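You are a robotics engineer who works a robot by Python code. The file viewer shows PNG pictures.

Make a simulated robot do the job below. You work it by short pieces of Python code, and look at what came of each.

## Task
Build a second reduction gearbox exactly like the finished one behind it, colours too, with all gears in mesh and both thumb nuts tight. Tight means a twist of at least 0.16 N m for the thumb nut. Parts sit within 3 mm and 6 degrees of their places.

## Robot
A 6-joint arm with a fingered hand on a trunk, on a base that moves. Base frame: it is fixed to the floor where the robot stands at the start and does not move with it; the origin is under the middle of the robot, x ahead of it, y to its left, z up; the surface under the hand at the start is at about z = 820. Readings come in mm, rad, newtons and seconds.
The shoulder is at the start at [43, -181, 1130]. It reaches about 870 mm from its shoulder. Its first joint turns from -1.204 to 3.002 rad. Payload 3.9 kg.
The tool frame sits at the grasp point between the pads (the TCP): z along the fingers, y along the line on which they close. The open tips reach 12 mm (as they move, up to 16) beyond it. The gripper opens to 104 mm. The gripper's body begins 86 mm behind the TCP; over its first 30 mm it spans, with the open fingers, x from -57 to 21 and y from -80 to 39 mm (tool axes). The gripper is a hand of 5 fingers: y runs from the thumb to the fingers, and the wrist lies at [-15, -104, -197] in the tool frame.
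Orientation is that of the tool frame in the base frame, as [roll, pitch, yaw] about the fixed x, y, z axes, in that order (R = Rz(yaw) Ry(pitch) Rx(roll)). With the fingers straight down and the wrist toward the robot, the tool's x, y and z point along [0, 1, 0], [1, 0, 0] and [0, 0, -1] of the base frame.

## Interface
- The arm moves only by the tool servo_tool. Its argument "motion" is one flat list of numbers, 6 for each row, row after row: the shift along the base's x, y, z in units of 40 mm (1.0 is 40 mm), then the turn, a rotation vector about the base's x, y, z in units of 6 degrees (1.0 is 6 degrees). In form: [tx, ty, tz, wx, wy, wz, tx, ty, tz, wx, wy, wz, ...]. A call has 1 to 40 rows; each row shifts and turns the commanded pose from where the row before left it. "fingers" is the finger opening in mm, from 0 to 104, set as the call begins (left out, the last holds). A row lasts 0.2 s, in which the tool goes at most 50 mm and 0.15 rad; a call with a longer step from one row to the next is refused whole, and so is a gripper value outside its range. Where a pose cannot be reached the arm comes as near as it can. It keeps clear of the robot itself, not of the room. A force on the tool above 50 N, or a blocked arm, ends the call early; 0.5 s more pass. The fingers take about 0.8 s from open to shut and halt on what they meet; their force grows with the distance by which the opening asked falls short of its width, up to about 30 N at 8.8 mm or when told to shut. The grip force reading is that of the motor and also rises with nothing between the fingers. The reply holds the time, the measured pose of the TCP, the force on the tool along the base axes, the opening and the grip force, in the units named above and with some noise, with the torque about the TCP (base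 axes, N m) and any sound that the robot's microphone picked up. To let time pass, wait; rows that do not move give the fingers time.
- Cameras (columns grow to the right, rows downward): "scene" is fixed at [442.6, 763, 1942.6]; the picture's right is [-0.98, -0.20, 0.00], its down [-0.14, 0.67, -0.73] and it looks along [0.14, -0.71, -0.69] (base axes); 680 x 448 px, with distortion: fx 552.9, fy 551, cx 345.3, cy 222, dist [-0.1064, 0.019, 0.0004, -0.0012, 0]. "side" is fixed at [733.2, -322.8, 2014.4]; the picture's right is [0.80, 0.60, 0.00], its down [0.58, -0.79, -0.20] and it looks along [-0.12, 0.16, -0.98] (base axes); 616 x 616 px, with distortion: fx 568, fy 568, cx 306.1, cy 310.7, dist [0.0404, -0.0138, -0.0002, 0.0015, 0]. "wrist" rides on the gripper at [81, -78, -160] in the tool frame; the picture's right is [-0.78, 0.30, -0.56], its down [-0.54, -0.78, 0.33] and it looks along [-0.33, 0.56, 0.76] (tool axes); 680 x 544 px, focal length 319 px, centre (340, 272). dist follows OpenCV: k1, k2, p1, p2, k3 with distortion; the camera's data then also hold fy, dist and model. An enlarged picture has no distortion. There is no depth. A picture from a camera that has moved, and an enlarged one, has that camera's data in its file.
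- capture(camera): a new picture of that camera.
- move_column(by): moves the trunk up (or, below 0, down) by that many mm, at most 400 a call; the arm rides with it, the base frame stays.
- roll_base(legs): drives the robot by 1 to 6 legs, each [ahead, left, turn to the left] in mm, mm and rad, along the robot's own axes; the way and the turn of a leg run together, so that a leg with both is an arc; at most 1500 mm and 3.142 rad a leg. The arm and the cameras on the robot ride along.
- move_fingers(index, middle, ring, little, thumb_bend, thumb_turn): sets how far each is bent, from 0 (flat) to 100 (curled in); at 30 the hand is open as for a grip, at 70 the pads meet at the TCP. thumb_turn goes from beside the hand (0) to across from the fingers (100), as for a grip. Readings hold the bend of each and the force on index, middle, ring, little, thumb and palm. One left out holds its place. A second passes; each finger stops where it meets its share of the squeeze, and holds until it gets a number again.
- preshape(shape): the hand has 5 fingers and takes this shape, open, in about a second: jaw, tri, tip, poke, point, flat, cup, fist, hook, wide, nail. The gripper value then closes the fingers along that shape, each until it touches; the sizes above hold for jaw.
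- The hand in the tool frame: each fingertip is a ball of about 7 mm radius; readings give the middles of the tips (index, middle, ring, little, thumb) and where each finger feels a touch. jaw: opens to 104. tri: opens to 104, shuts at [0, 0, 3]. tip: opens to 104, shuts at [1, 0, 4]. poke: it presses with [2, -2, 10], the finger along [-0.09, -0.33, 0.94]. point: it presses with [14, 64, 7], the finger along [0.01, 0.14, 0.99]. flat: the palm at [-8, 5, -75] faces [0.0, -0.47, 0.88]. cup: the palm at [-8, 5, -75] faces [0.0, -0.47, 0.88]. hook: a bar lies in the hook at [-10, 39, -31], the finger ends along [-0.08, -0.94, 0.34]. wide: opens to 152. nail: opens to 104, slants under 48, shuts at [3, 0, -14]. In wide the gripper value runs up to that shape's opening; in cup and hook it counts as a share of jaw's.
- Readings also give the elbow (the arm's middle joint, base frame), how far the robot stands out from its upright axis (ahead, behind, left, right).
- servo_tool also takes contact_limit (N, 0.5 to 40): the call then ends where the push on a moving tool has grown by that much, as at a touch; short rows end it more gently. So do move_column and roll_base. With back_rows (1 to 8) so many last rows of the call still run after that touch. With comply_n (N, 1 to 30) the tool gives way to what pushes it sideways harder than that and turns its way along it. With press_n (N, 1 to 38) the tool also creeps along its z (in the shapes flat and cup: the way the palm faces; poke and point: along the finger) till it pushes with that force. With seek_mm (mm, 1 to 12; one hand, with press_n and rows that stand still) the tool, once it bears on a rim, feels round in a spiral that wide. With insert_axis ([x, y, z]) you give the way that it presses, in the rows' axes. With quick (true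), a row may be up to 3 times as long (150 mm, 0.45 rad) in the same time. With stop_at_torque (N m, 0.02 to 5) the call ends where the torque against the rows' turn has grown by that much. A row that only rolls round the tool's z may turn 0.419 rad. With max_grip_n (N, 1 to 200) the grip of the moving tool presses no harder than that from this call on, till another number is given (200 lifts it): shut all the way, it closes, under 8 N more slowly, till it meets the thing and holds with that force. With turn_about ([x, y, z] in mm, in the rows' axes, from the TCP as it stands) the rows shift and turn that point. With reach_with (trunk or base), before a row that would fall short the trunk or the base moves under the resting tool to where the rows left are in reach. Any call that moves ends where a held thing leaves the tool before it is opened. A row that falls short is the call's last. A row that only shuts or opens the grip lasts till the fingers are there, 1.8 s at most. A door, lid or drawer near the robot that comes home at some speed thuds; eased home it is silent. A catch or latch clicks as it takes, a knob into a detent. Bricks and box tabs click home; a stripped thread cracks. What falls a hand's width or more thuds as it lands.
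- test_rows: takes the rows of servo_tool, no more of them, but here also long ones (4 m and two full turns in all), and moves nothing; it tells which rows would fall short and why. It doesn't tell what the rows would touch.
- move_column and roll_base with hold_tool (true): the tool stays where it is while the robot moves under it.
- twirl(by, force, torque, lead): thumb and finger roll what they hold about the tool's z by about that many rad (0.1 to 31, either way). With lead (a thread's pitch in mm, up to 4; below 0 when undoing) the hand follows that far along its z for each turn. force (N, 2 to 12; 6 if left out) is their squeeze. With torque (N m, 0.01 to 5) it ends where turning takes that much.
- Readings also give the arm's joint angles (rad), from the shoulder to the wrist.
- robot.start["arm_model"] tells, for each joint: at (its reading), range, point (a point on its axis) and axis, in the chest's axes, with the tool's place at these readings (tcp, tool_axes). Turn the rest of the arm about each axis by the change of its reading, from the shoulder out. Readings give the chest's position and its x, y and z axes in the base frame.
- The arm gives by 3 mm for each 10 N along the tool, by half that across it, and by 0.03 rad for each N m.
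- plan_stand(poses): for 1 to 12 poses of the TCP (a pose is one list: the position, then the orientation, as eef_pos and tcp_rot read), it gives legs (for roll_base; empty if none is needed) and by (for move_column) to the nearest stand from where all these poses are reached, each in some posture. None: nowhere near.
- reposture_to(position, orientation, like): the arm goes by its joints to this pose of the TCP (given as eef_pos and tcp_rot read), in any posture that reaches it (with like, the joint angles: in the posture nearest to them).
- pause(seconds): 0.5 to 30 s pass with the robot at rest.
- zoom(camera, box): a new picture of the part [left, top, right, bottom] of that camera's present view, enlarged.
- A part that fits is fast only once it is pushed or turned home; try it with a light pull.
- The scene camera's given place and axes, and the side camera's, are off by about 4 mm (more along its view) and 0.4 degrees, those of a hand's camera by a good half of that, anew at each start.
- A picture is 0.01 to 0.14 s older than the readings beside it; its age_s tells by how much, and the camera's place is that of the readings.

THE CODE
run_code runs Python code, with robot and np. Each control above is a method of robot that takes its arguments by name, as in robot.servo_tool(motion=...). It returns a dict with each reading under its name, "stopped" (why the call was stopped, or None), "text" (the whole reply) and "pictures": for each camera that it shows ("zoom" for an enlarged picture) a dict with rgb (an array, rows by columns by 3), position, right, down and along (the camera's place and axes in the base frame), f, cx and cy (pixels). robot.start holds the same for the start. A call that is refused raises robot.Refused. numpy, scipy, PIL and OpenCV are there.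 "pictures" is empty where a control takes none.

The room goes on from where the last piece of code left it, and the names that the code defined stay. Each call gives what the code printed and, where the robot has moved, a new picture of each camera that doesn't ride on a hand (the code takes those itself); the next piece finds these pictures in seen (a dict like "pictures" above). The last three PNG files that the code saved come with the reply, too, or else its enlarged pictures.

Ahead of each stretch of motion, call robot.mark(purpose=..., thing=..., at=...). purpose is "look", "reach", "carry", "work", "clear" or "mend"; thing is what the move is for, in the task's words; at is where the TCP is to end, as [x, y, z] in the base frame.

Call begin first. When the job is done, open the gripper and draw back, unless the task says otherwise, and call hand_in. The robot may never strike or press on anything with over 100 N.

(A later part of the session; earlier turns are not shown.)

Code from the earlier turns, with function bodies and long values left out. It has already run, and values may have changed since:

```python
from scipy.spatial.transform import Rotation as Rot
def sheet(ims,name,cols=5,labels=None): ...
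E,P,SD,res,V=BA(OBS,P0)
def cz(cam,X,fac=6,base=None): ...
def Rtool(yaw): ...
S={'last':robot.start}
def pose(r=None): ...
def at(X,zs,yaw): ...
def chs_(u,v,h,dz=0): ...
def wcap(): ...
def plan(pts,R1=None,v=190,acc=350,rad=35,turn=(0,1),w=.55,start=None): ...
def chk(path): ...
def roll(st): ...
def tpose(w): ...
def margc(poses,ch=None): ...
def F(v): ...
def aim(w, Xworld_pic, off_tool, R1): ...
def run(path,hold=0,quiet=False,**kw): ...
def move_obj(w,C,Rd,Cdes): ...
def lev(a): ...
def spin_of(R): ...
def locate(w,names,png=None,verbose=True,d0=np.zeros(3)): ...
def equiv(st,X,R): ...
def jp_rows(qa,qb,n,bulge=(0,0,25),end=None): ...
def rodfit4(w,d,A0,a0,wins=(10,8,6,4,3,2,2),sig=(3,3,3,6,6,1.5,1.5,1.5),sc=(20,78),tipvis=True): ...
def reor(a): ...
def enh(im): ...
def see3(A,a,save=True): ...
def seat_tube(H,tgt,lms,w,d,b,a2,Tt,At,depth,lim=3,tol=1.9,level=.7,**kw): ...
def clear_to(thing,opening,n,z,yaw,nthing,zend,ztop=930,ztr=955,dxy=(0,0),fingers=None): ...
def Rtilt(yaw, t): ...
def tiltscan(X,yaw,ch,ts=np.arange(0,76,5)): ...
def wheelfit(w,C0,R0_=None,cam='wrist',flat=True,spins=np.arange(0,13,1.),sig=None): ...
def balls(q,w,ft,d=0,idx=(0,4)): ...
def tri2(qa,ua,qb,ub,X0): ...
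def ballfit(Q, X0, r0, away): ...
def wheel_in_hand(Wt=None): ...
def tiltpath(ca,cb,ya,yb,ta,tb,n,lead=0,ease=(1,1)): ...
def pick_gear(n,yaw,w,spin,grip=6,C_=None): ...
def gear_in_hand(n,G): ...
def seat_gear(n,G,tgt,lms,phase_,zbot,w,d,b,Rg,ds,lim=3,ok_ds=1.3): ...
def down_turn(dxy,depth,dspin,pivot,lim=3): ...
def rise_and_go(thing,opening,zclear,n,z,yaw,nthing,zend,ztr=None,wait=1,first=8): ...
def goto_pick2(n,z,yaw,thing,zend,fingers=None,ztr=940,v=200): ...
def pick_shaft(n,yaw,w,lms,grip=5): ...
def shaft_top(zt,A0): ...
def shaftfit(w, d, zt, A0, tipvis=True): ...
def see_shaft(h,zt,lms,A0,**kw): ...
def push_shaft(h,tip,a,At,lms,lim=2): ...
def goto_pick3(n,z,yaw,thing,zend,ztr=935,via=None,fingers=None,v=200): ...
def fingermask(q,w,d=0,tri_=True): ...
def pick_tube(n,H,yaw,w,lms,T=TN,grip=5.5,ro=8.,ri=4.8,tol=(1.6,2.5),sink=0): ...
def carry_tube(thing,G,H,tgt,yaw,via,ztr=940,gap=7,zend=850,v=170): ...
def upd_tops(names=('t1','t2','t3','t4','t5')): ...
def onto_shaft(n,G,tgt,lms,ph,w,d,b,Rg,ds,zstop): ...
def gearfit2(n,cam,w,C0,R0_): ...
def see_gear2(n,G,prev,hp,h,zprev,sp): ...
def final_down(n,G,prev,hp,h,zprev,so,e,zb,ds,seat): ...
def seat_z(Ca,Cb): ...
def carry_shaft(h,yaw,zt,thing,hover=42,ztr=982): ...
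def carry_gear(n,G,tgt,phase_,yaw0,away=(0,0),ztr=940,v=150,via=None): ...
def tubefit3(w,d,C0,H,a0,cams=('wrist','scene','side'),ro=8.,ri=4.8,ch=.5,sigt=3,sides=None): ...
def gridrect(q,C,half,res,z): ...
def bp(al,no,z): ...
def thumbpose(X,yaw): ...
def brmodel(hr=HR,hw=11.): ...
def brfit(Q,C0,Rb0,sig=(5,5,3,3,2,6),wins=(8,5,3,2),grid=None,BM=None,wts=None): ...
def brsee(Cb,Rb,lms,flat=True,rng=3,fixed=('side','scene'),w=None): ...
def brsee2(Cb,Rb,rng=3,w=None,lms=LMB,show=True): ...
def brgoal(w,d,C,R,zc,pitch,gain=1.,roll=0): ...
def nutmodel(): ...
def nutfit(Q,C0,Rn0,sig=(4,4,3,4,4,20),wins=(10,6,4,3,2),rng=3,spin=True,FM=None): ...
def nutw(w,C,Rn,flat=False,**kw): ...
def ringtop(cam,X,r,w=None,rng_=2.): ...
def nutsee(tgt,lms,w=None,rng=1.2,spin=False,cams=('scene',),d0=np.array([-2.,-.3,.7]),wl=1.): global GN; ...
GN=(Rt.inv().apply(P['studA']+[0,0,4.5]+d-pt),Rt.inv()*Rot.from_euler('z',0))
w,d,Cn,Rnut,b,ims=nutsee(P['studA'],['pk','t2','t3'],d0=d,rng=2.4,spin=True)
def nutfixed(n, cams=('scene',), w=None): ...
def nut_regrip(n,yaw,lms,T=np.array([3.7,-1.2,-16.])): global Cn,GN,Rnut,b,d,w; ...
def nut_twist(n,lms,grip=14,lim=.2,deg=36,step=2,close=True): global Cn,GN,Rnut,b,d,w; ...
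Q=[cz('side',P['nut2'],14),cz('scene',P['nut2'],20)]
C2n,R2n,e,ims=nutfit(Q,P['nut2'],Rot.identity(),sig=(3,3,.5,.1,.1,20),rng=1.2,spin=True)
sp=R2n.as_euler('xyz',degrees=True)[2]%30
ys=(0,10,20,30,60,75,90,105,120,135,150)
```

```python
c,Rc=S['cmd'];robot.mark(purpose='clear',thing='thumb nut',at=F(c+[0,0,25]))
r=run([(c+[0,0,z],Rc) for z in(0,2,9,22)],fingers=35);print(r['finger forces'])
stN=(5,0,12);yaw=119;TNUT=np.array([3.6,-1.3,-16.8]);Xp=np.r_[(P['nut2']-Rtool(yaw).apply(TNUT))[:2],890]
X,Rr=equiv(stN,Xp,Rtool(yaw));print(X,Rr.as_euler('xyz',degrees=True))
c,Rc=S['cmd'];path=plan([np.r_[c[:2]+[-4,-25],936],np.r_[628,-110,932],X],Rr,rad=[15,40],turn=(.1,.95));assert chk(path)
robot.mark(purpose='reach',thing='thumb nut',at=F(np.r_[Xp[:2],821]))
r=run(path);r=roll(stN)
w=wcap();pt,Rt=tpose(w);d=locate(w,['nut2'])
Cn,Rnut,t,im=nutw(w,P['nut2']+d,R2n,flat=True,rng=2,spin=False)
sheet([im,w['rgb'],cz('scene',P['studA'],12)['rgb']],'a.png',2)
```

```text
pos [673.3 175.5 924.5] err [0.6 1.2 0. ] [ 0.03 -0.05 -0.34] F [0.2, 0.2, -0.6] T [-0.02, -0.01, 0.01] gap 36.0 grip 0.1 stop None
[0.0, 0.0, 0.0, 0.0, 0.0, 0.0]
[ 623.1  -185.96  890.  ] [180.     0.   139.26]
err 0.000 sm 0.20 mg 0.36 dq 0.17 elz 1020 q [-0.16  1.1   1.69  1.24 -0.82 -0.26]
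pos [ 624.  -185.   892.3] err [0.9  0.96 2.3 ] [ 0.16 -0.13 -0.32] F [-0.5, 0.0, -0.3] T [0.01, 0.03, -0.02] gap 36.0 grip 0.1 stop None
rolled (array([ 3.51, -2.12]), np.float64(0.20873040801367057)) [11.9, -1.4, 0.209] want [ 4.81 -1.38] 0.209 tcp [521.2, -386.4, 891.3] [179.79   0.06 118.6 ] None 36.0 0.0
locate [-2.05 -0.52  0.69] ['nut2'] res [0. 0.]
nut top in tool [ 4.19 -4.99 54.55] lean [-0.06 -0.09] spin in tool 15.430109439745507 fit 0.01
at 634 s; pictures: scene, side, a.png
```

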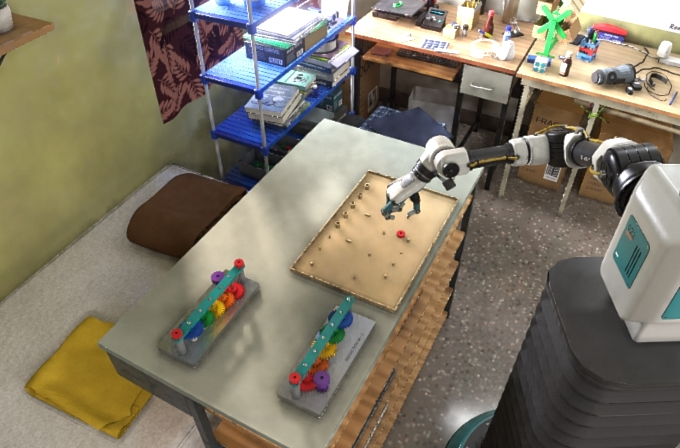

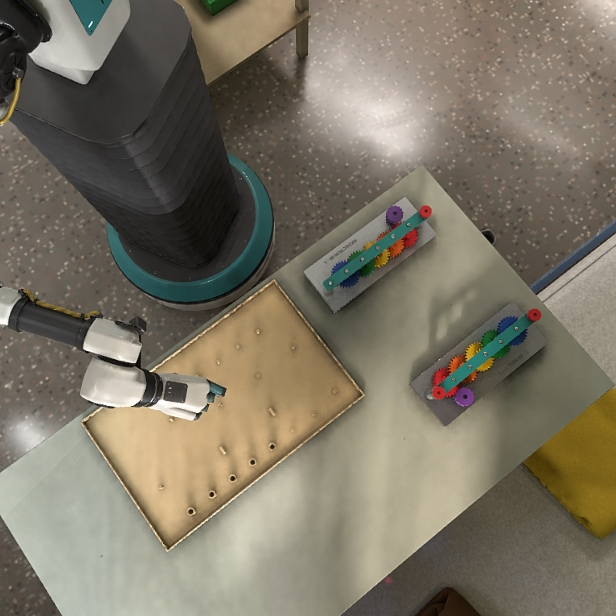

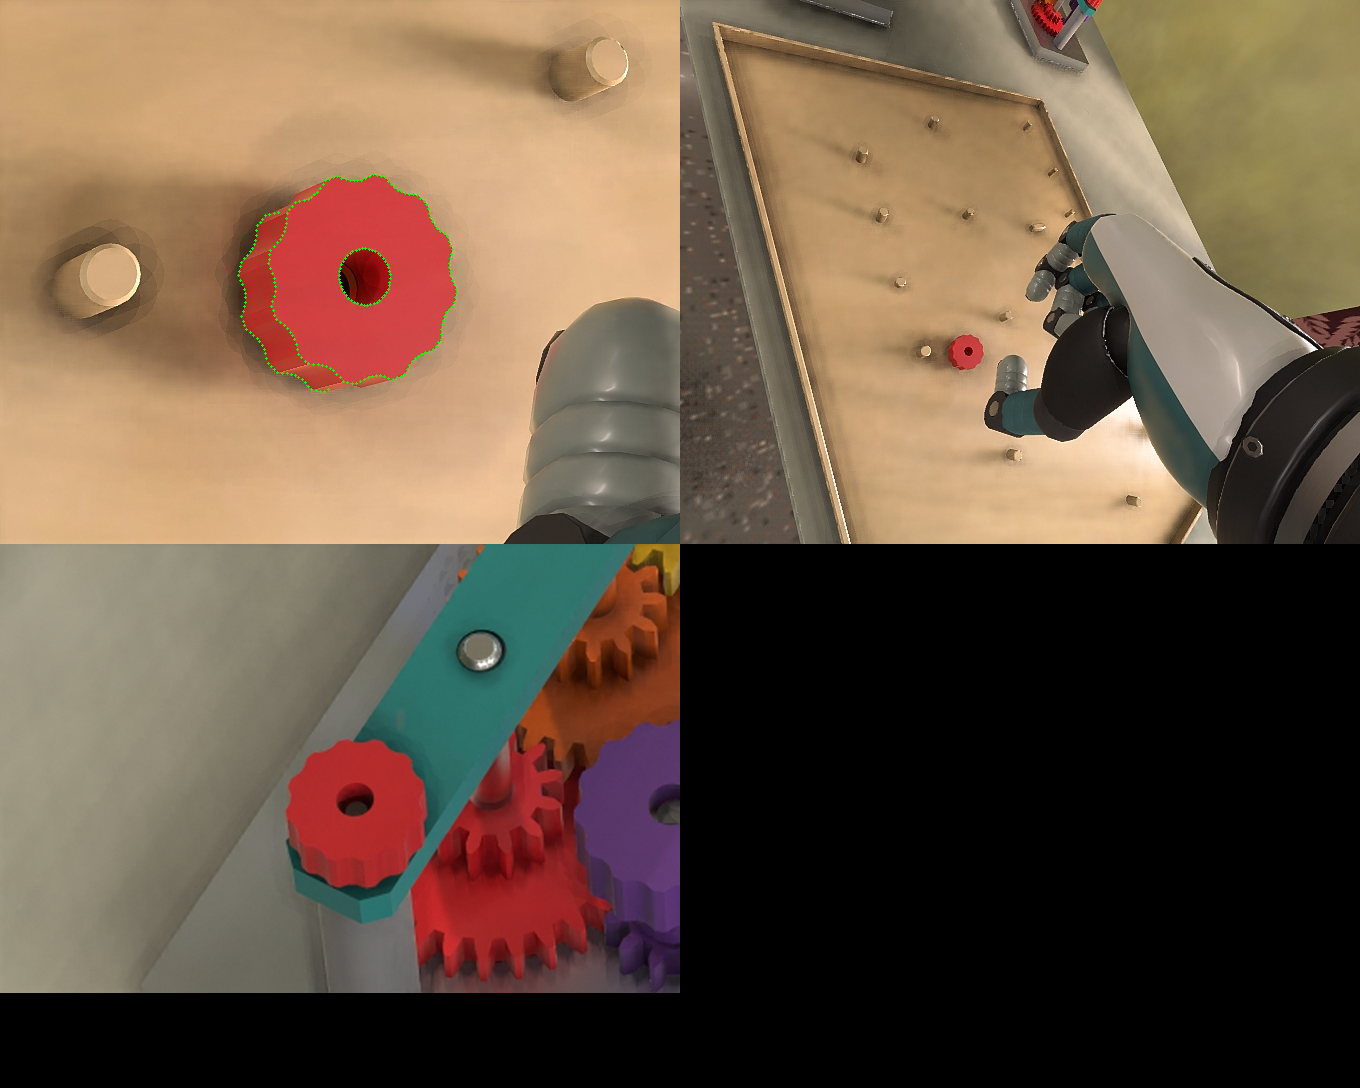

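```python
R1=Rtool(119.2);g=aim(w,Cn,TNUT+[0,0,3],R1)
path=plan([g+[0,0,25],g],R1,v=110,acc=250,rad=20,turn=(0,.5));assert chk(path)
r=run(path,hold=1);print(r['finger forces'])
w=wcap();Cn,Rnut,t,im=nutw(w,Cn,Rnut,rng=3.2,spin=False);Cn,Rnut,t,im=nutw(w,Cn,Rnut,rng=.4,spin=False);print(Cn-P['nut2'])
sheet([im,cz('scene',P['nut2'],12)['rgb']],'a.png',2)
```

```text
err 0.000 sm 0.21 mg 0.83 dq 0.06 elz 1085 q [-0.06  0.88  1.52  1.15 -0.87 -0.45]
pos [ 518.8 -388.3  823.3] err [ 0.85 -0.9   0.37] [ 0.28 -0.15  0.2 ] F [-0.4, 0.5, -0.3] T [0.03, -0.01, 0.02] gap 36.0 grip 0.0 stop None
[0.1, 0.0, 0.0, 0.1, 0.1, 0.0]
nut top in tool [  3.9   -1.47 -14.45] lean [0.05 0.12] spin in tool 14.82231146270658 fit 0.02
nut top in tool [  3.87  -1.45 -14.4 ] lean [0.03 0.03] spin in tool 14.834548881125784 fit 0.03
[-1.92 -0.84  0.43]
at 635 s; pictures: scene, side, a.png
```

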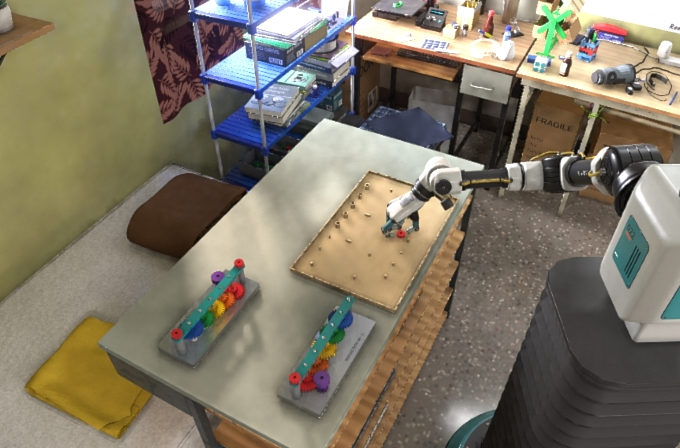

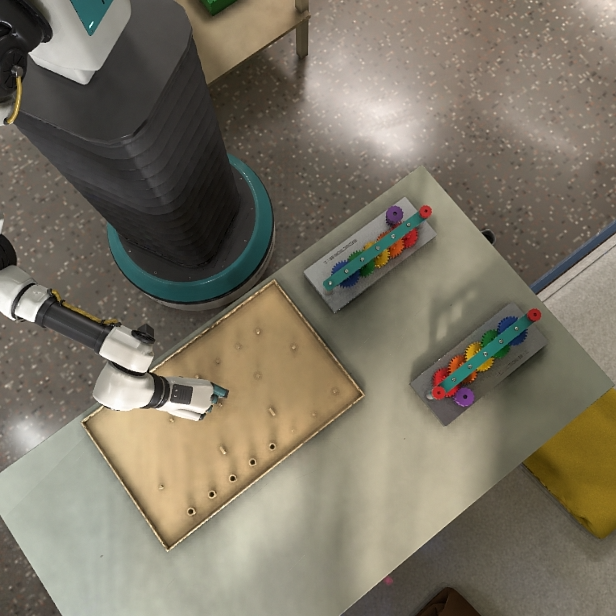

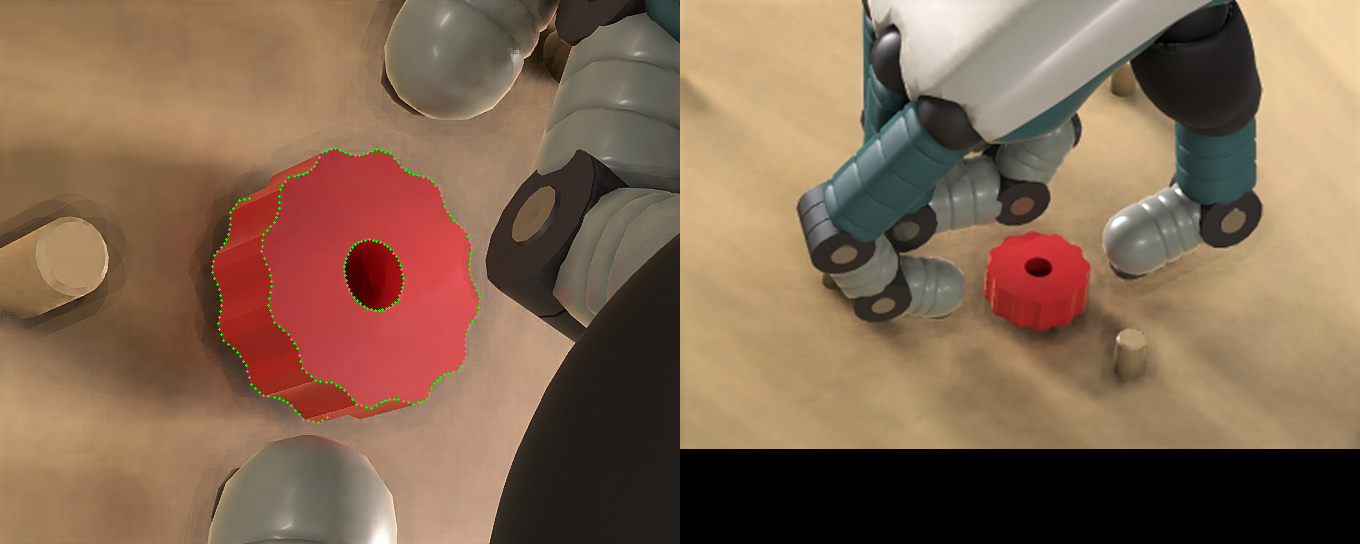

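```python
c,Rc=S['cmd'];r=run([(c-[0,0,2.2],Rc)],hold=1)
w=wcap();Cn,Rnut,t,im=nutw(w,Cn,Rnut,rng=1.6,spin=False);ims=[im];ok=False
if abs(t[0]-3.6)<1.6 and abs(t[1]+1.4)<2.2 and abs(t[2]+16.8)<2:
    r=run([],hold=4,fingers=0,max_grip_n=5.5);print(r['finger forces'],r['touch'],r['fingertips'])
    w=wcap();Cn,Rnut,t,im=nutw(w,Cn,Rnut,rng=2,spin=True);pt,Rt=tpose(w);GN=(t,Rt.inv()*Rnut)
    ok=min(r['finger forces'][0],r['finger forces'][4])>3.5 and np.degrees(np.hypot(*Rnut.apply([0,0,1])[:2]))<4
if ok:
    c,Rc=S['cmd'];S['off']=np.array([-3.,1.,.5])
    Rp=Rtool(122);g=P['studB']+[0,0,12+21]-Rp.apply(GN[0])+S['off']
    path=[(c+[0,0,z],Rc) for z in(2,8)]+plan([c+[0,0,45],np.r_[570,-200,935],np.r_[g[:2],944],g],Rp,v=180,acc=260,rad=[25,50,14],start=(c+[0,0,8],Rc));assert chk(path)
    robot.mark(purpose='carry',thing='thumb nut',at=F(np.r_[g[:2],905]))
    r=run(path,hold=1);print(r['finger forces'],r.get('touch'))
    LNB=['t4','t5','t3','t2','pk','studB']
    w,d,Cn,Rnut,b,ims=nutsee(P['studB'],LNB);ims.append(w['rgb'])
sheet(ims,'a.png',2)
```

```text
pos [ 516.7 -388.   819.8] err [-1.25 -0.6  -0.93] [ 0.28 -0.15  0.03] F [-0.1, 0.0, 0.1] T [-0.03, 0.03, -0.02] gap 36.0 grip 0.1 stop None
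nut top in tool [  4.15  -1.54 -16.25] lean [0.04 0.07] spin in tool 14.881586140029725 fit 0.03
pos [ 516.7 -387.8  819.9] err [-1.25 -0.4  -0.83] [ 0.28 -0.15  0.03] F [0.24, 0.03, -0.01] T [-0.01, -0.01, 0.04] gap 18.9 grip 5.0 stop None
[6.2, 0.0, 0.0, 0.0, 6.4, 0.0] [[1.9, 11.3, -12.3], None, None, None, [1.7, -12.8, -12.6]] [[2.3, 16.3, -14.4], [-8.4, -4.4, -55.0], [-25.4, -6.8, -62.8], [-36.2, -7.7, -67.8], [2.7, -18.8, -14.4]]
nut top in tool [  4.5   -1.46 -16.31] lean [ 0.04 -0.09] spin in tool 15.971625824510795 fit 0.03
err 0.000 sm 0.24 mg 0.38 dq 0.12 elz 1008 q [ 0.49 -0.02  1.6   0.18 -1.47 -0.31]
pos [606.3 -62.1 928.2] err [ 1.12 -0.06 -1.79] [-0.07 -0.    0.15] F [0.4, 0.0, 0.4] T [-0.02, 0.01, 0.05] gap 18.8 grip 5.5 stop None
[6.2, 0.0, 0.1, 0.1, 6.1, 0.1] [[1.5, 10.9, -12.8], None, None, None, [1.9, -13.6, -13.1]]
nut top in tool [  4.34  -1.41 -16.04] lean [ 0.59 -0.34] spin in tool 16.103699641214774 fit 0.04
['t4', 't5', 't3', 't2', 'pk', 'studB', 'scene'] d wrist [-2.21  0.1  -1.01] d [-2.4   0.1  -0.74] res [ 0.21  0.26  0.01  0.26  0.38  0.05  0.37  0.11  0.1  -0.13 -0.06 -0.07  0.06  0.03] 
bottom - stud [ 0.72  0.58 19.12] (wrist only [ 0.53  0.58 19.4 ] ) cmd-true [-3.72  0.36  2.11]
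at 642 s; pictures: scene, side, a.png
```

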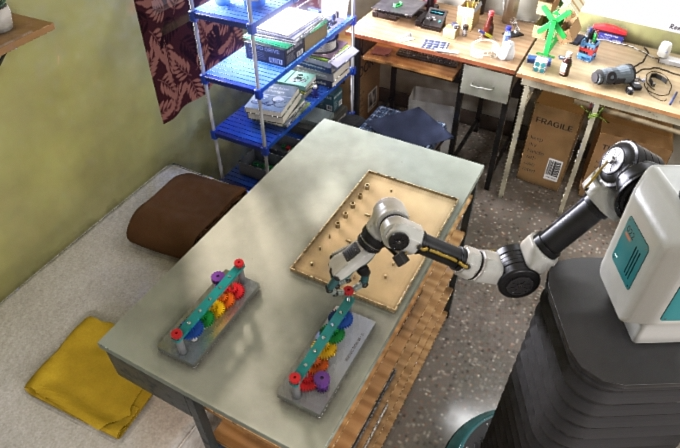

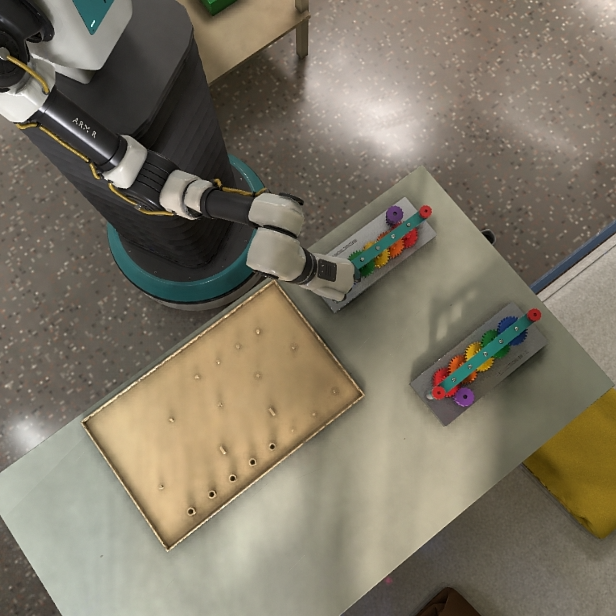

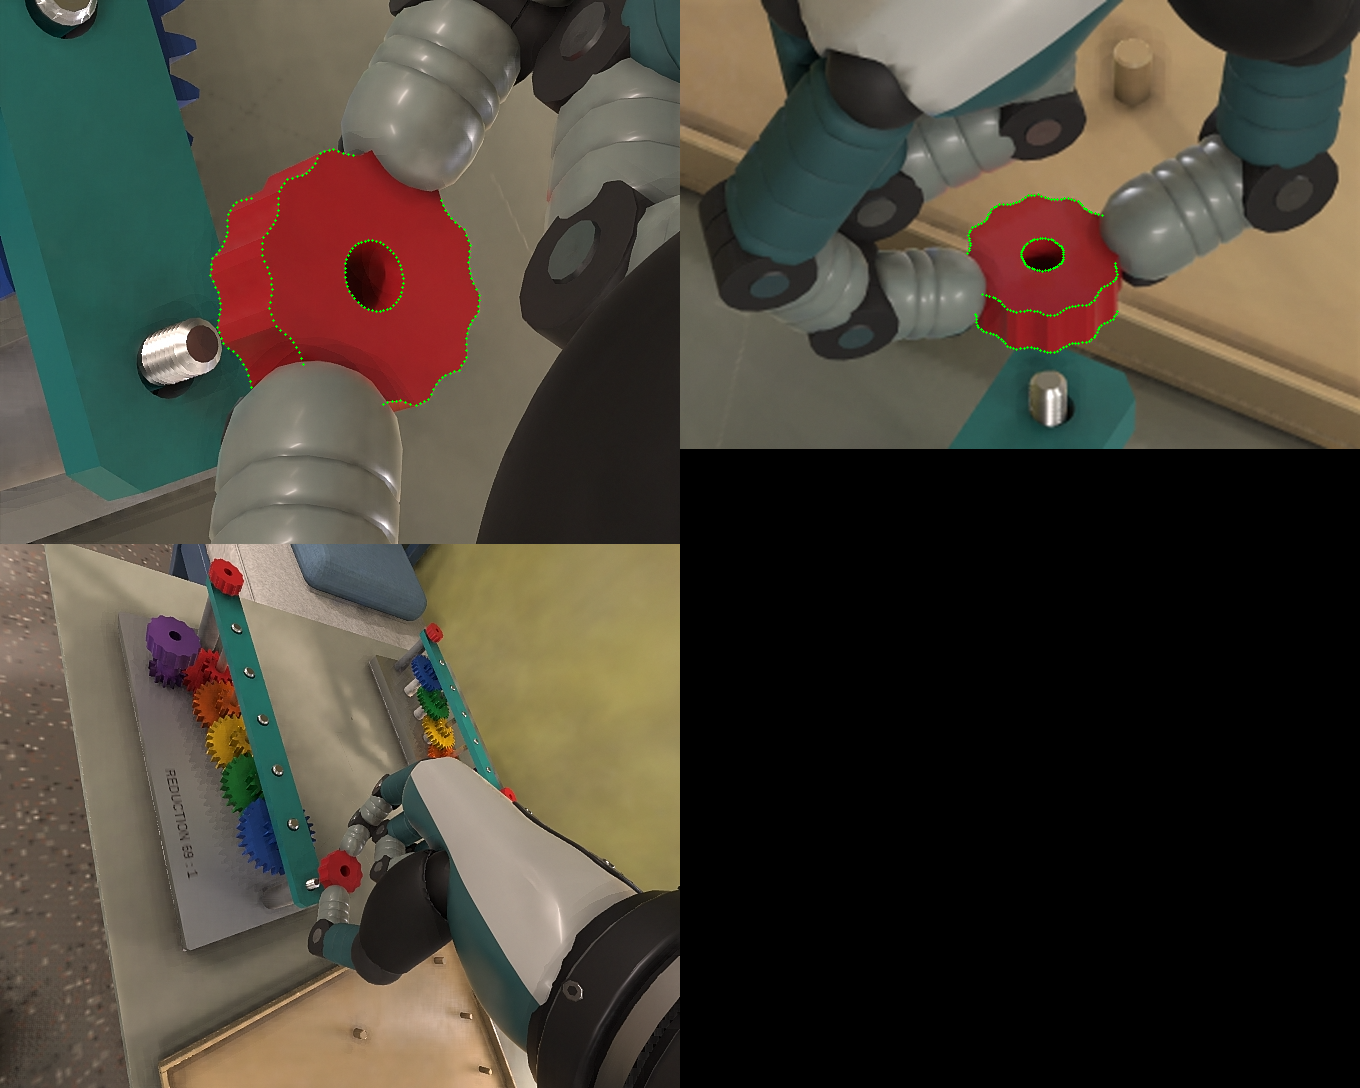

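```python
LNB=['t4','t5','t3','t2','pk']
Rd=Rot.from_rotvec(lev(Rnut.apply([0,0,1])).as_rotvec()*.8);g,Rn=move_obj(w,b+d,Rd,P['studB']+d+[0,0,2.5])
path=plan([g+[0,0,6],g],Rn,v=45,acc=140,rad=8,turn=(0,.7));assert chk(path)
r=run(path,hold=1)
w,d,Cn,Rnut,b,ims=nutsee(P['studB'],LNB,d0=d);e=b-P['studB']
if np.hypot(*e[:2])<1.6:
    c,Rc=S['cmd'];r=run([(c+np.r_[-.65*e[:2],-z],Rc) for z in np.arange(1,e[2]+8,1.)],contact_limit=2);print(r['finger forces'],r['touch'])
    w,d,Cn,Rnut,b,ims=nutsee(P['studB'],LNB,d0=d)
sheet(ims,'a.png',2)
```

```text
err 0.000 sm 0.47 mg 0.38 dq 0.02 elz 1012 q [ 0.46 -0.02  1.59  0.19 -1.42 -0.32]
pos [605.7 -63.3 914.4] err [ 1.21 -0.66  0.99] [-0.2  -0.06  0.1 ] F [0.3, 0.9, -0.8] T [-0.02, -0.03, -0.03] gap 18.8 grip 6.1 stop None
nut top in tool [  4.37  -1.44 -16.1 ] lean [0.16 0.04] spin in tool 16.19099247490294 fit 0.04
['t4', 't5', 't3', 't2', 'pk', 'scene'] d wrist [-1.48  0.86  0.92] d [-1.33  0.95  0.7 ] res [ 0.04  0.1  -0.09  0.14  0.12 -0.32  0.08 -0.13 -0.15 -0.48  0.02 -0.02] 
bottom - stud [-0.57 -0.7   3.83] (wrist only [-0.41 -0.61  3.61] ) cmd-true [-3.2   1.08  0.84]
pos [605.2 -61.8 905. ] err [0.34 0.39 2.59] [-0.2  -0.06  0.1 ] F [1.4, 1.5, -1.8] T [0.03, -0.01, 0.0] gap 18.9 grip 5.8 stop stopped in row 10: the force on the tool changed by as much as was asked; the commanded pose now lies on the row's line, as far along as the tool got
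[6.7, 0.0, 0.0, 0.0, 5.2, 0.0] [[2.1, 12.6, -12.1], None, None, None, [2.7, -13.0, -13.8]]
nut top in tool [  4.59  -1.26 -16.02] lean [ 0.21 -0.25] spin in tool 15.984944747858577 fit 0.09
['t4', 't5', 't2', 'pk', 'scene'] d wrist [-2.91  0.51  0.37] d [-2.69  0.52  0.2 ] res [ 0.18 -0.02 -0.    0.    0.46 -0.12  0.28 -0.37 -0.07  0.03] 
bottom - stud [-0.18  0.36 -4.13] (wrist only [ 0.05  0.37 -4.3 ] ) cmd-true [-2.85  1.22  0.3 ]
at 646 s; pictures: scene, side, a.png
```

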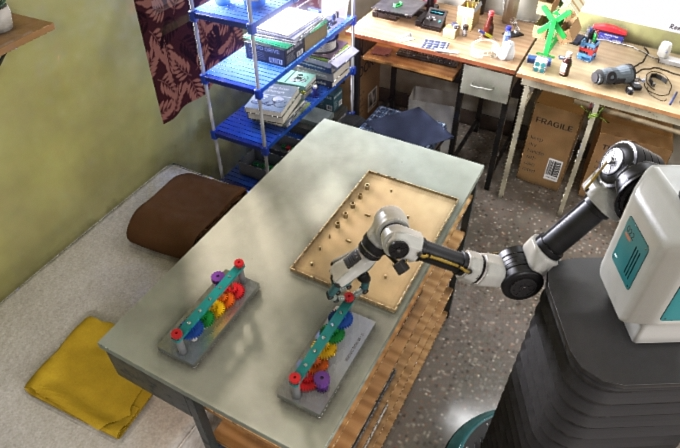

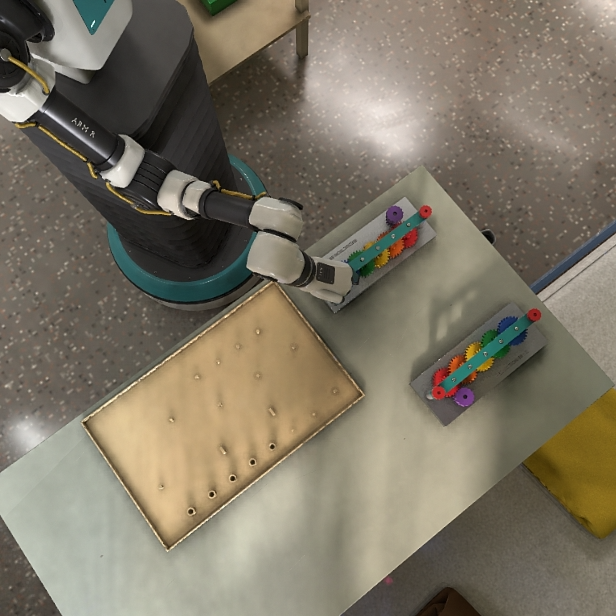

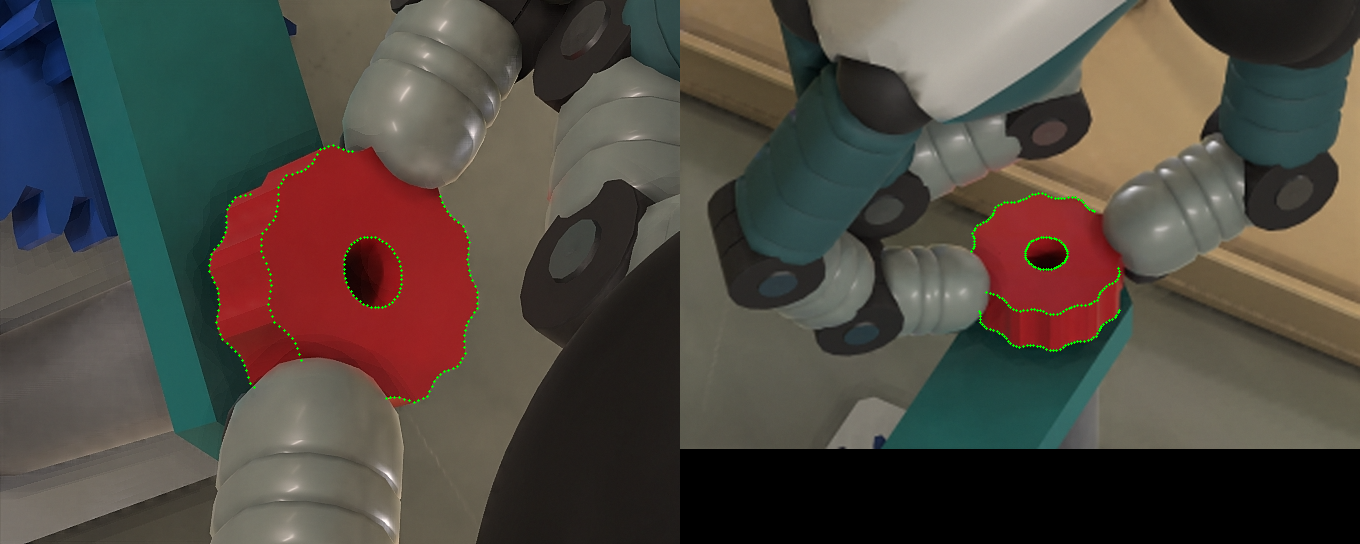

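```python
robot.mark(purpose='work',thing='thumb nut',at=F(S['cmd'][0]-[0,0,3.8]))
r=robot.twirl(by=18,force=8,torque=0.08,lead=1.3);S['last']=r;S['cmd']=pose(r);print(r['text'])
w=wcap();pt,Rt=tpose(w);GN=(Rt.inv().apply(P['studB']+[0,0,4.5]+d-pt),Rt.inv()*Rot.from_euler('z',0))
w,d,Cn,Rnut,b,ims=nutsee(P['studB'],LNB,w=w,d0=d,rng=2.4,spin=True)
sheet(ims,'a.png',2)
```

```text
clock: 705.2
eef_pos: [604.5, -62.2, 902.1]
tcp_rot: [3.138, 0.012, 2.131]
ft_force: [-0.1, 0.4, -0.1]
ft_torque: [-0.04, 0.01, 0.0]
finger_gap: 25.3
grasp_force: 0.0
shape: nail
bend: [71.0, 94.0, 97.0, 98.0, 50.0, 100.0]
finger forces: [0.0, 0.1, 0.0, 0.0, 0.0, 0.0]
fingertips: [[9.4, 21.6, -13.5], [-9.0, -3.0, -50.2], [-25.3, -6.5, -58.3], [-36.7, -7.6, -65.3], [-2.6, -20.2, -15.2]]
joint angles: [0.45, -0.03, 0.0, 1.569, 0.176, -1.391, -0.33]
elbow: [222.8, -131.6, 1011.5]
trunk travel left (down, up): [-400.0, 58.0]
robot x, y, heading: [11.9, -1.4, 0.209]
stands out: [625.0, 318.0, 285.0, 293.0]
chest position: [-14.5, -7.1, 1296.3]
chest axes: [[0.9782, 0.2072, -0.011], [-0.2072, 0.9783, 0.0019], [0.0112, 0.0004, 0.9999]]
fingers rolled: 17.942
strokes: 30
nut top in tool [  4.48  -0.65 -14.9 ] lean [ 0.05 -0.05] spin in tool 27.093467695139594 fit 0.04
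['t4', 't5', 't3', 't2', 'pk', 'scene'] d wrist [-1.01 -0.19  1.57] d [-0.85 -0.22  1.5 ] res [ 0.14 -0.01 -0.06  0.05  0.33 -0.39  0.41 -0.15  0.24 -0.28 -0.08  0.04] 
bottom - stud [-0.11  0.28 -7.95] (wrist only [ 0.05  0.25 -8.02] ) cmd-true [-3.05  1.08  0.1 ]
at 705 s; pictures: scene, side, a.png
```

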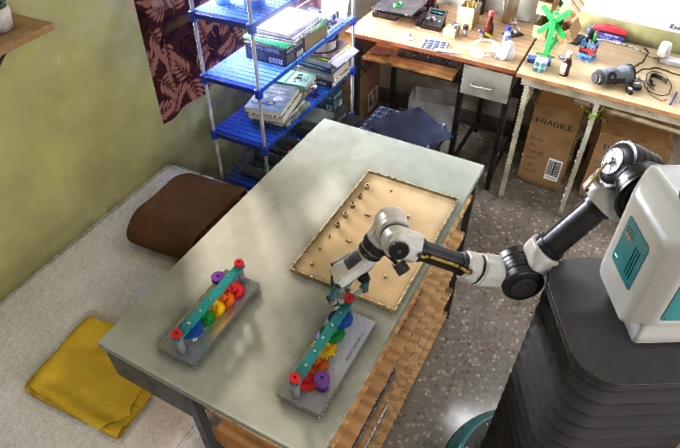

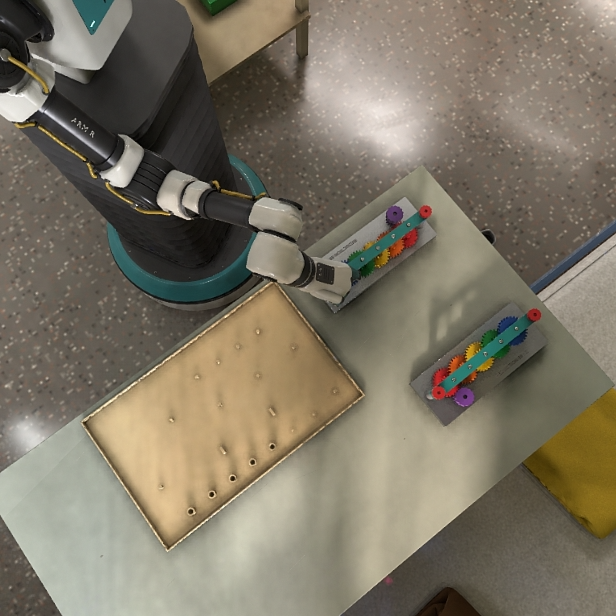

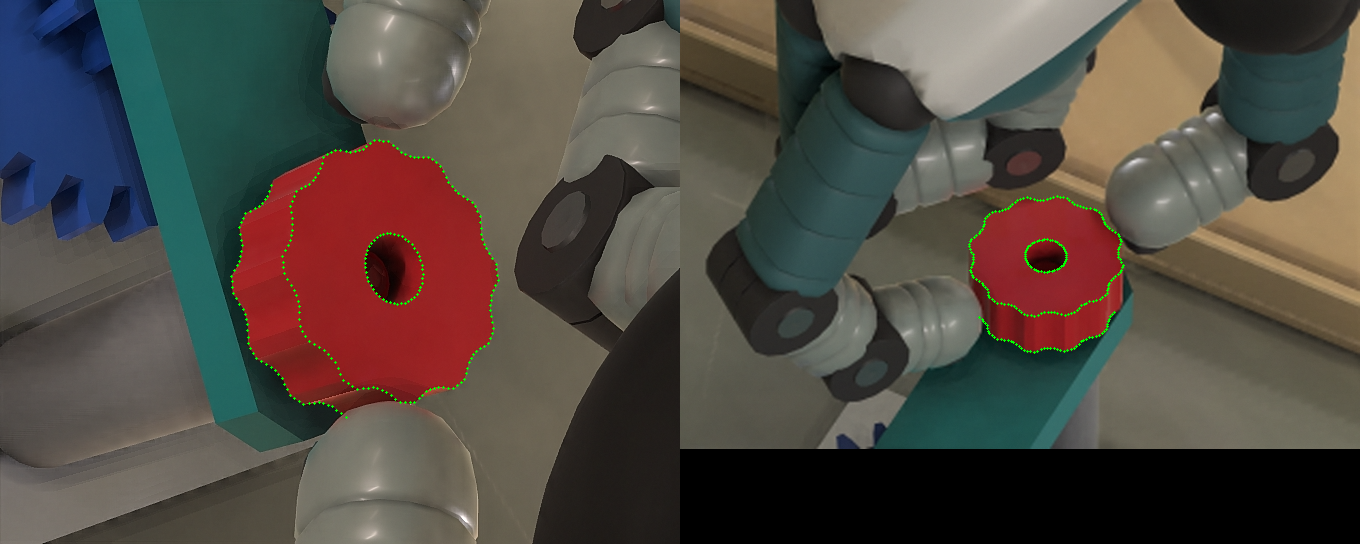

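```python
r=robot.twirl(by=5,force=8,torque=0.08,lead=1.3);S['last']=r;S['cmd']=pose(r);print(r['text'])
w=wcap();pt,Rt=tpose(w);GN=(Rt.inv().apply(P['studB']+[0,0,4.]+d-pt),Rt.inv()*Rot.from_euler('z',0))
w,d,Cn,Rnut,b,ims=nutsee(P['studB'],LNB,w=w,d0=d,rng=2.4,spin=True)
sheet(ims,'a.png',2)
```

```text
clock: 721.0
eef_pos: [605.7, -63.4, 904.1]
tcp_rot: [3.133, 0.005, 2.126]
ft_force: [0.0, 0.0, 0.2]
ft_torque: [-0.02, -0.01, -0.03]
finger_gap: 43.4
grasp_force: 0.1
shape: nail
bend: [63.0, 93.0, 95.0, 96.0, 41.0, 100.0]
finger forces: [0.1, 0.1, 0.0, 0.0, 0.0, 0.0]
fingertips: [[1.6, 27.9, -14.2], [-9.3, -3.9, -46.4], [-24.6, -7.5, -55.8], [-35.9, -8.1, -62.8], [0.8, -29.6, -14.7]]
joint angles: [0.45, -0.026, 0.0, 1.573, 0.18, -1.393, -0.321]
elbow: [223.8, -132.6, 1010.8]
trunk travel left (down, up): [-400.0, 58.0]
robot x, y, heading: [11.9, -1.4, 0.209]
stands out: [633.0, 318.0, 285.0, 293.0]
chest position: [-14.4, -7.1, 1296.3]
chest axes: [[0.9782, 0.2072, -0.0111], [-0.2072, 0.9783, 0.002], [0.0113, 0.0004, 0.9999]]
fingers rolled: 1.082
strokes: 2
stopped: the twist at the wrist rose to the torque asked for
nut top in tool [  5.52  -0.26 -13.54] lean [ 0.14 -0.09] spin in tool 14.248045016867025 fit 0.05
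['t4', 't5', 't2', 'pk', 'scene'] d wrist [-3.01 -0.39  1.01] d [-2.53 -0.25  0.51] res [ 0.17  0.04  0.03  0.07  0.25 -0.23  0.02 -0.63 -0.06 -0.  ] 
bottom - stud [-0.13  0.23 -8.2 ] (wrist only [ 0.35  0.37 -8.71] ) cmd-true [-1.98  0.94  1.03]
at 721 s; pictures: scene, side, a.png
```

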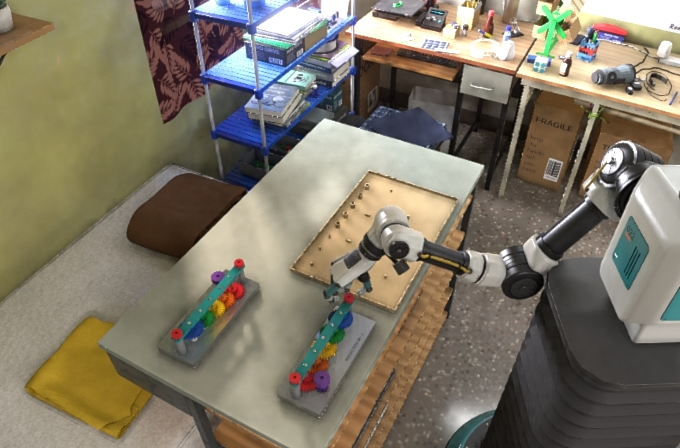

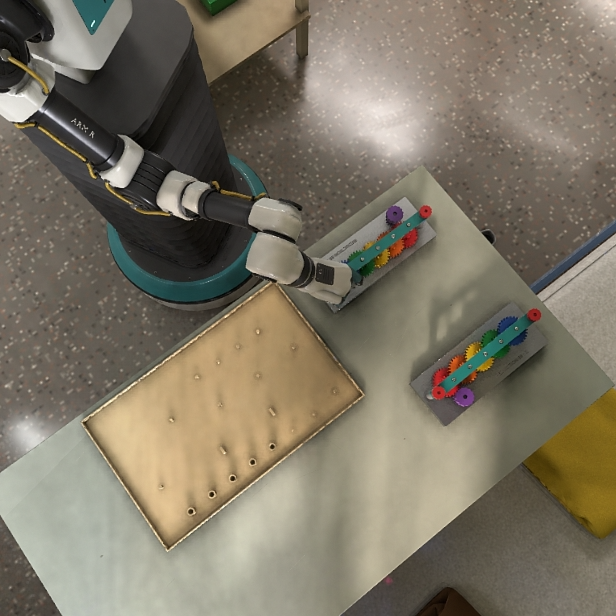

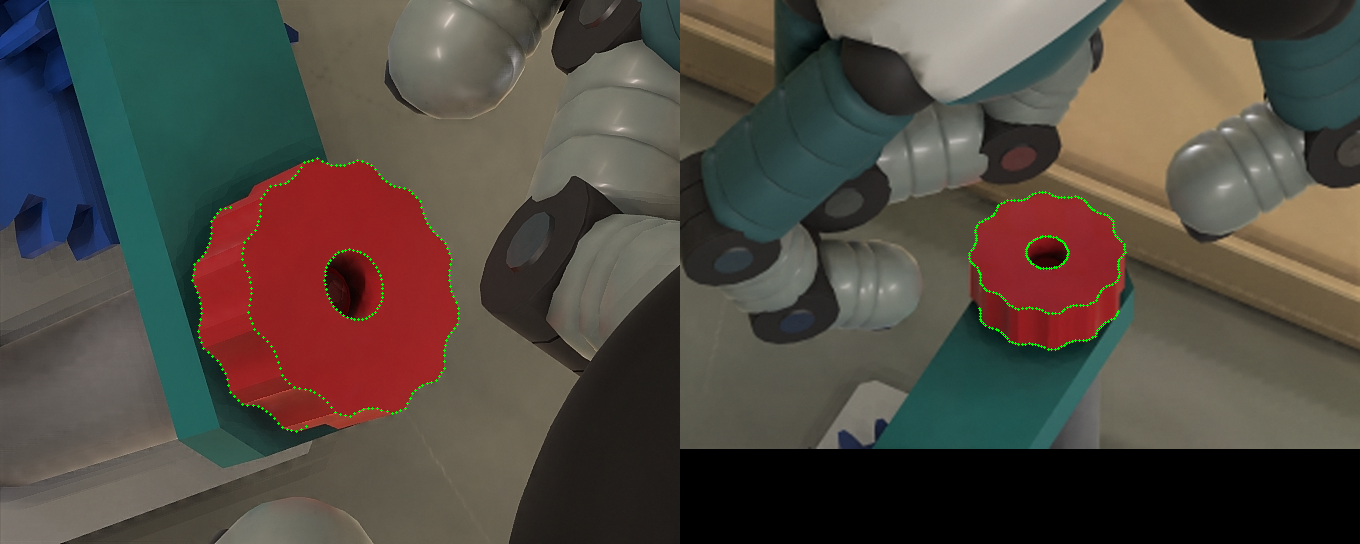

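```python
robot.mark(purpose='work',thing='thumb nut',at=F(np.r_[S['cmd'][0][:2],901]))
ims=nut_regrip('studB',151,LNB,T=np.array([3.9,-1.2,-15.6]))
t=GN[0]
if abs(t[0]-3.9)<1.5 and abs(t[1]+1.2)<1.6 and -17<t[2]<-14.3:
    ims=nut_twist('studB',LNB,lim=.21,deg=66);print(S['last']['text'])
sheet(ims,'a.png',2)
```

```text
err 0.000 sm 0.41 mg 0.39 dq 0.11 elz 1011 q [ 0.57  0.09  1.42  0.57 -1.53 -0.78]
pos [606.3 -59.8 900.1] err [-0.16 -0.11 -1.92] [-0.29 -0.1   0.09] F [0.8, -0.2, 0.8] T [0.05, -0.01, 0.01] gap 32.2 grip 0.0 stop None
[0.0, 0.0, 0.0, 0.0, 0.0, 0.1]
nut top in tool [  3.91  -2.2  -16.86] lean [ 0.15 -0.13] spin in tool 15.04432244337167 fit 0.03
['t4', 't5', 't3', 't2', 'pk', 'scene'] d wrist [-2.9  -1.56  0.16] d [-2.52 -1.24 -0.28] res [ 0.08  0.09 -0.02  0.12  0.15 -0.17  0.04 -0.16 -0.25 -0.45 -0.01 -0.02] 
bottom - stud [-0.17  0.25 -8.22] (wrist only [ 0.21  0.57 -8.66] ) cmd-true [-2.44  0.1   2.3 ]
pos [606.3 -61.8 900.8] err [-0.16 -2.11 -1.22] [-0.24 -0.13  0.09] F [0.41, -0.46, 0.41] T [0.01, 0.02, 0.02] gap 18.1 grip 13.5 stop None
[13.2, 0.0, 0.0, 0.1, 14.6, 0.0] [[1.0, 10.7, -9.7], None, None, None, [1.1, -13.0, -11.1]] [[2.7, 16.4, -12.5], [-7.9, -3.2, -55.1], [-25.0, -7.3, -62.7], [-36.1, -7.1, -67.9], [3.7, -18.5, -15.4]] {'mean force': [0.41, -0.46, 0.41]}
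pos [605.4 -61.2 900.4] err [ 2.08  1.64 -1.62] [ 0.23 -0.23 33.77] F [0.7, -1.7, 0.2] T [0.07, 0.03, 0.17] gap 18.0 grip 13.8 stop stopped in row 17: the torque grew by the amount asked; the commanded pose is now the measured one
[13.2, 0.0, 0.0, 0.0, 14.2, 0.1] [[0.7, 11.0, -9.5], None, None, None, [2.6, -11.9, -12.5]] [[2.7, 16.4, -12.5], [-7.7, -2.1, -58.3], [-24.7, -3.9, -65.7], [-37.1, -5.6, -70.2], [1.7, -18.1, -15.3]]
hand turned 32.31481964537842
nut top in tool [  4.48  -1.78 -15.93] lean [ 0.18 -0.07] spin in tool 25.133655325211507 fit 0.06
['t4', 't5', 't3', 't2', 'pk', 'scene'] d wrist [-2.23  0.    0.31] d [-2.18 -0.05  0.34] res [ 0.15 -0.03 -0.07 -0.01  0.26 -0.16  0.43 -0.07  0.2  -0.24 -0.06  0.04] 
bottom - stud [-0.17  0.38 -7.91] (wrist only [-0.12  0.32 -7.88] ) cmd-true [-2.74  1.46 -0.55]
nut turned (mod 30) 22.096902385809873
clock: 730.7
eef_pos: [605.4, -61.2, 900.4]
tcp_rot: [3.137, -0.003, 2.073]
ft_force: [0.7, -1.7, 0.2]
ft_torque: [0.07, 0.03, 0.17]
finger_gap: 18.0
grasp_force: 13.8
shape: nail
bend: [72.0, 100.0, 100.0, 100.0, 50.0, 100.0]
finger forces: [13.2, 0.0, 0.0, 0.0, 14.2, 0.1]
fingertips: [[2.7, 16.4, -12.5], [-7.7, -2.1, -58.3], [-24.7, -3.9, -65.7], [-37.1, -5.6, -70.2], [1.7, -18.1, -15.3]]
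touch: [[0.7, 11.0, -9.5], -, -, -, [2.6, -11.9, -12.5]]
joint angles: [0.449, -0.042, 0.0, 1.564, 0.138, -1.377, -0.272]
elbow: [218.2, -124.2, 1009.4]
joints allow a turn about the tool's z of: [0.524, -1.571]
trunk travel left (down, up): [-400.0, 57.0]
robot x, y, heading: [11.9, -1.4, 0.209]
stands out: [626.0, 318.0, 285.0, 293.0]
chest position: [-14.6, -8.3, 1296.4]
chest axes: [[0.9782, 0.2072, -0.0111], [-0.2072, 0.9783, 0.0023], [0.0114, 0.0, 0.9999]]
stopped in row 17: the torque grew by the amount asked; the commanded pose is now the measured one
at 731 s; pictures: scene, side, a.png
```

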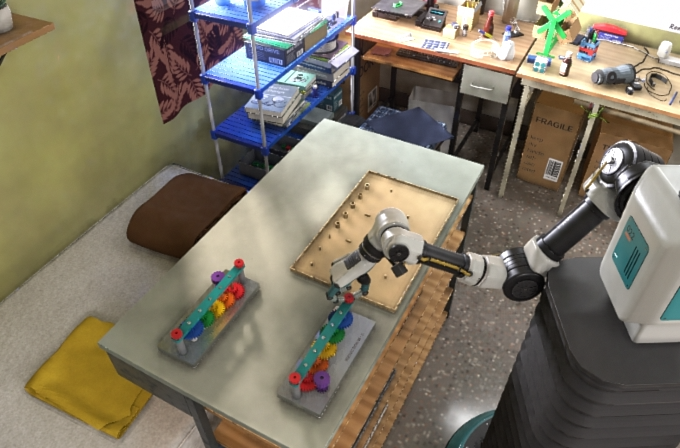

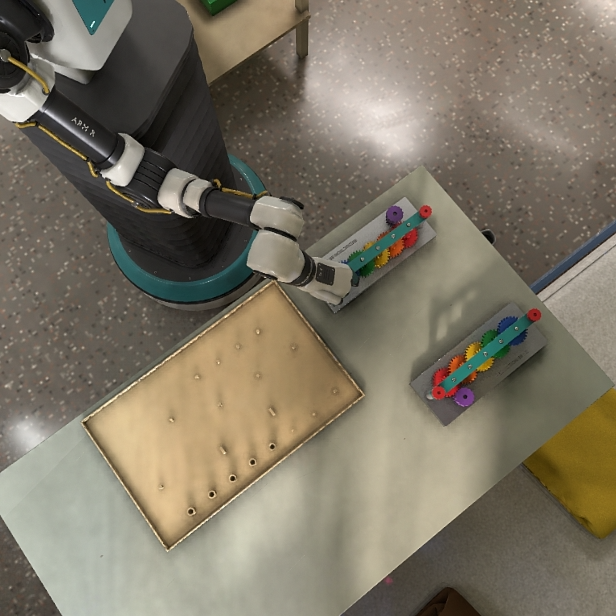

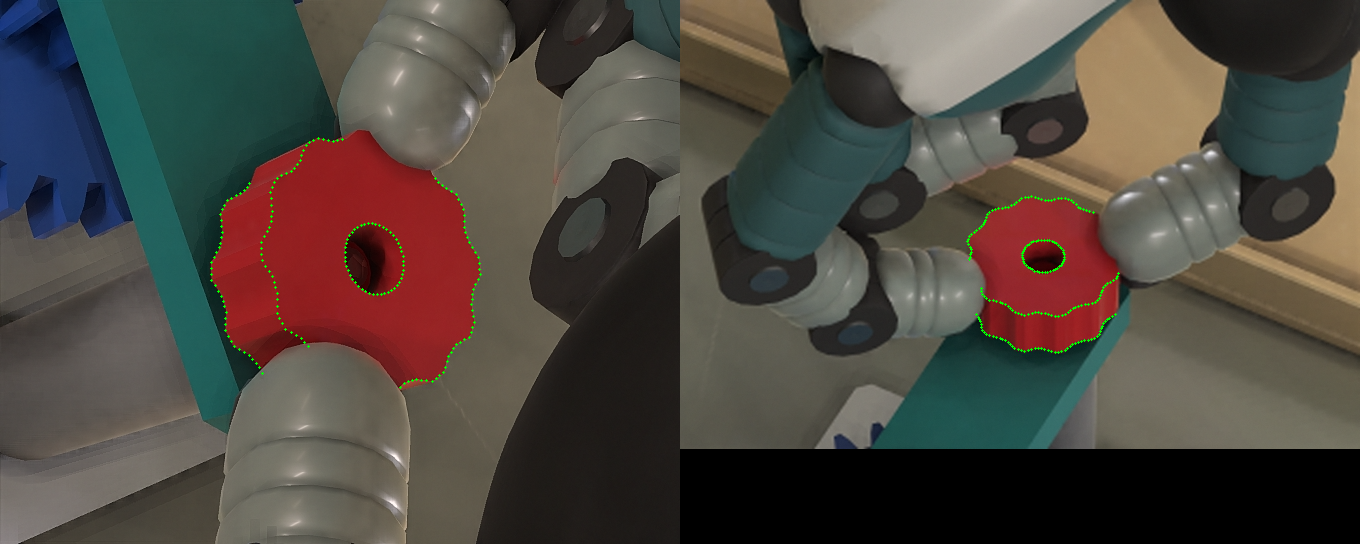

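```python
Ts=[]
for k in range(3):
    r=robot.pause(seconds=.5);S['last']=r;Ts.append(r['ft_torque']);print(r['ft_torque'],r['ft_force'],{k:r[k] for k in r if 'mean' in k})
print(np.mean(Ts,0))
```

```text
[0.05, -0.01, 0.16] [0.9, -0.8, -0.3] {'mean force': [0.96, -2.22, 0.3]}
[0.03, -0.05, 0.19] [1.5, -1.6, -0.2] {'mean force': [0.62, -1.72, -0.15]}
[0.02, -0.03, 0.22] [1.3, -0.4, -0.4] {'mean force': [0.64, -1.94, 0.2]}
[ 0.03 -0.03  0.19]
at 732 s; pictures: scene, side
```

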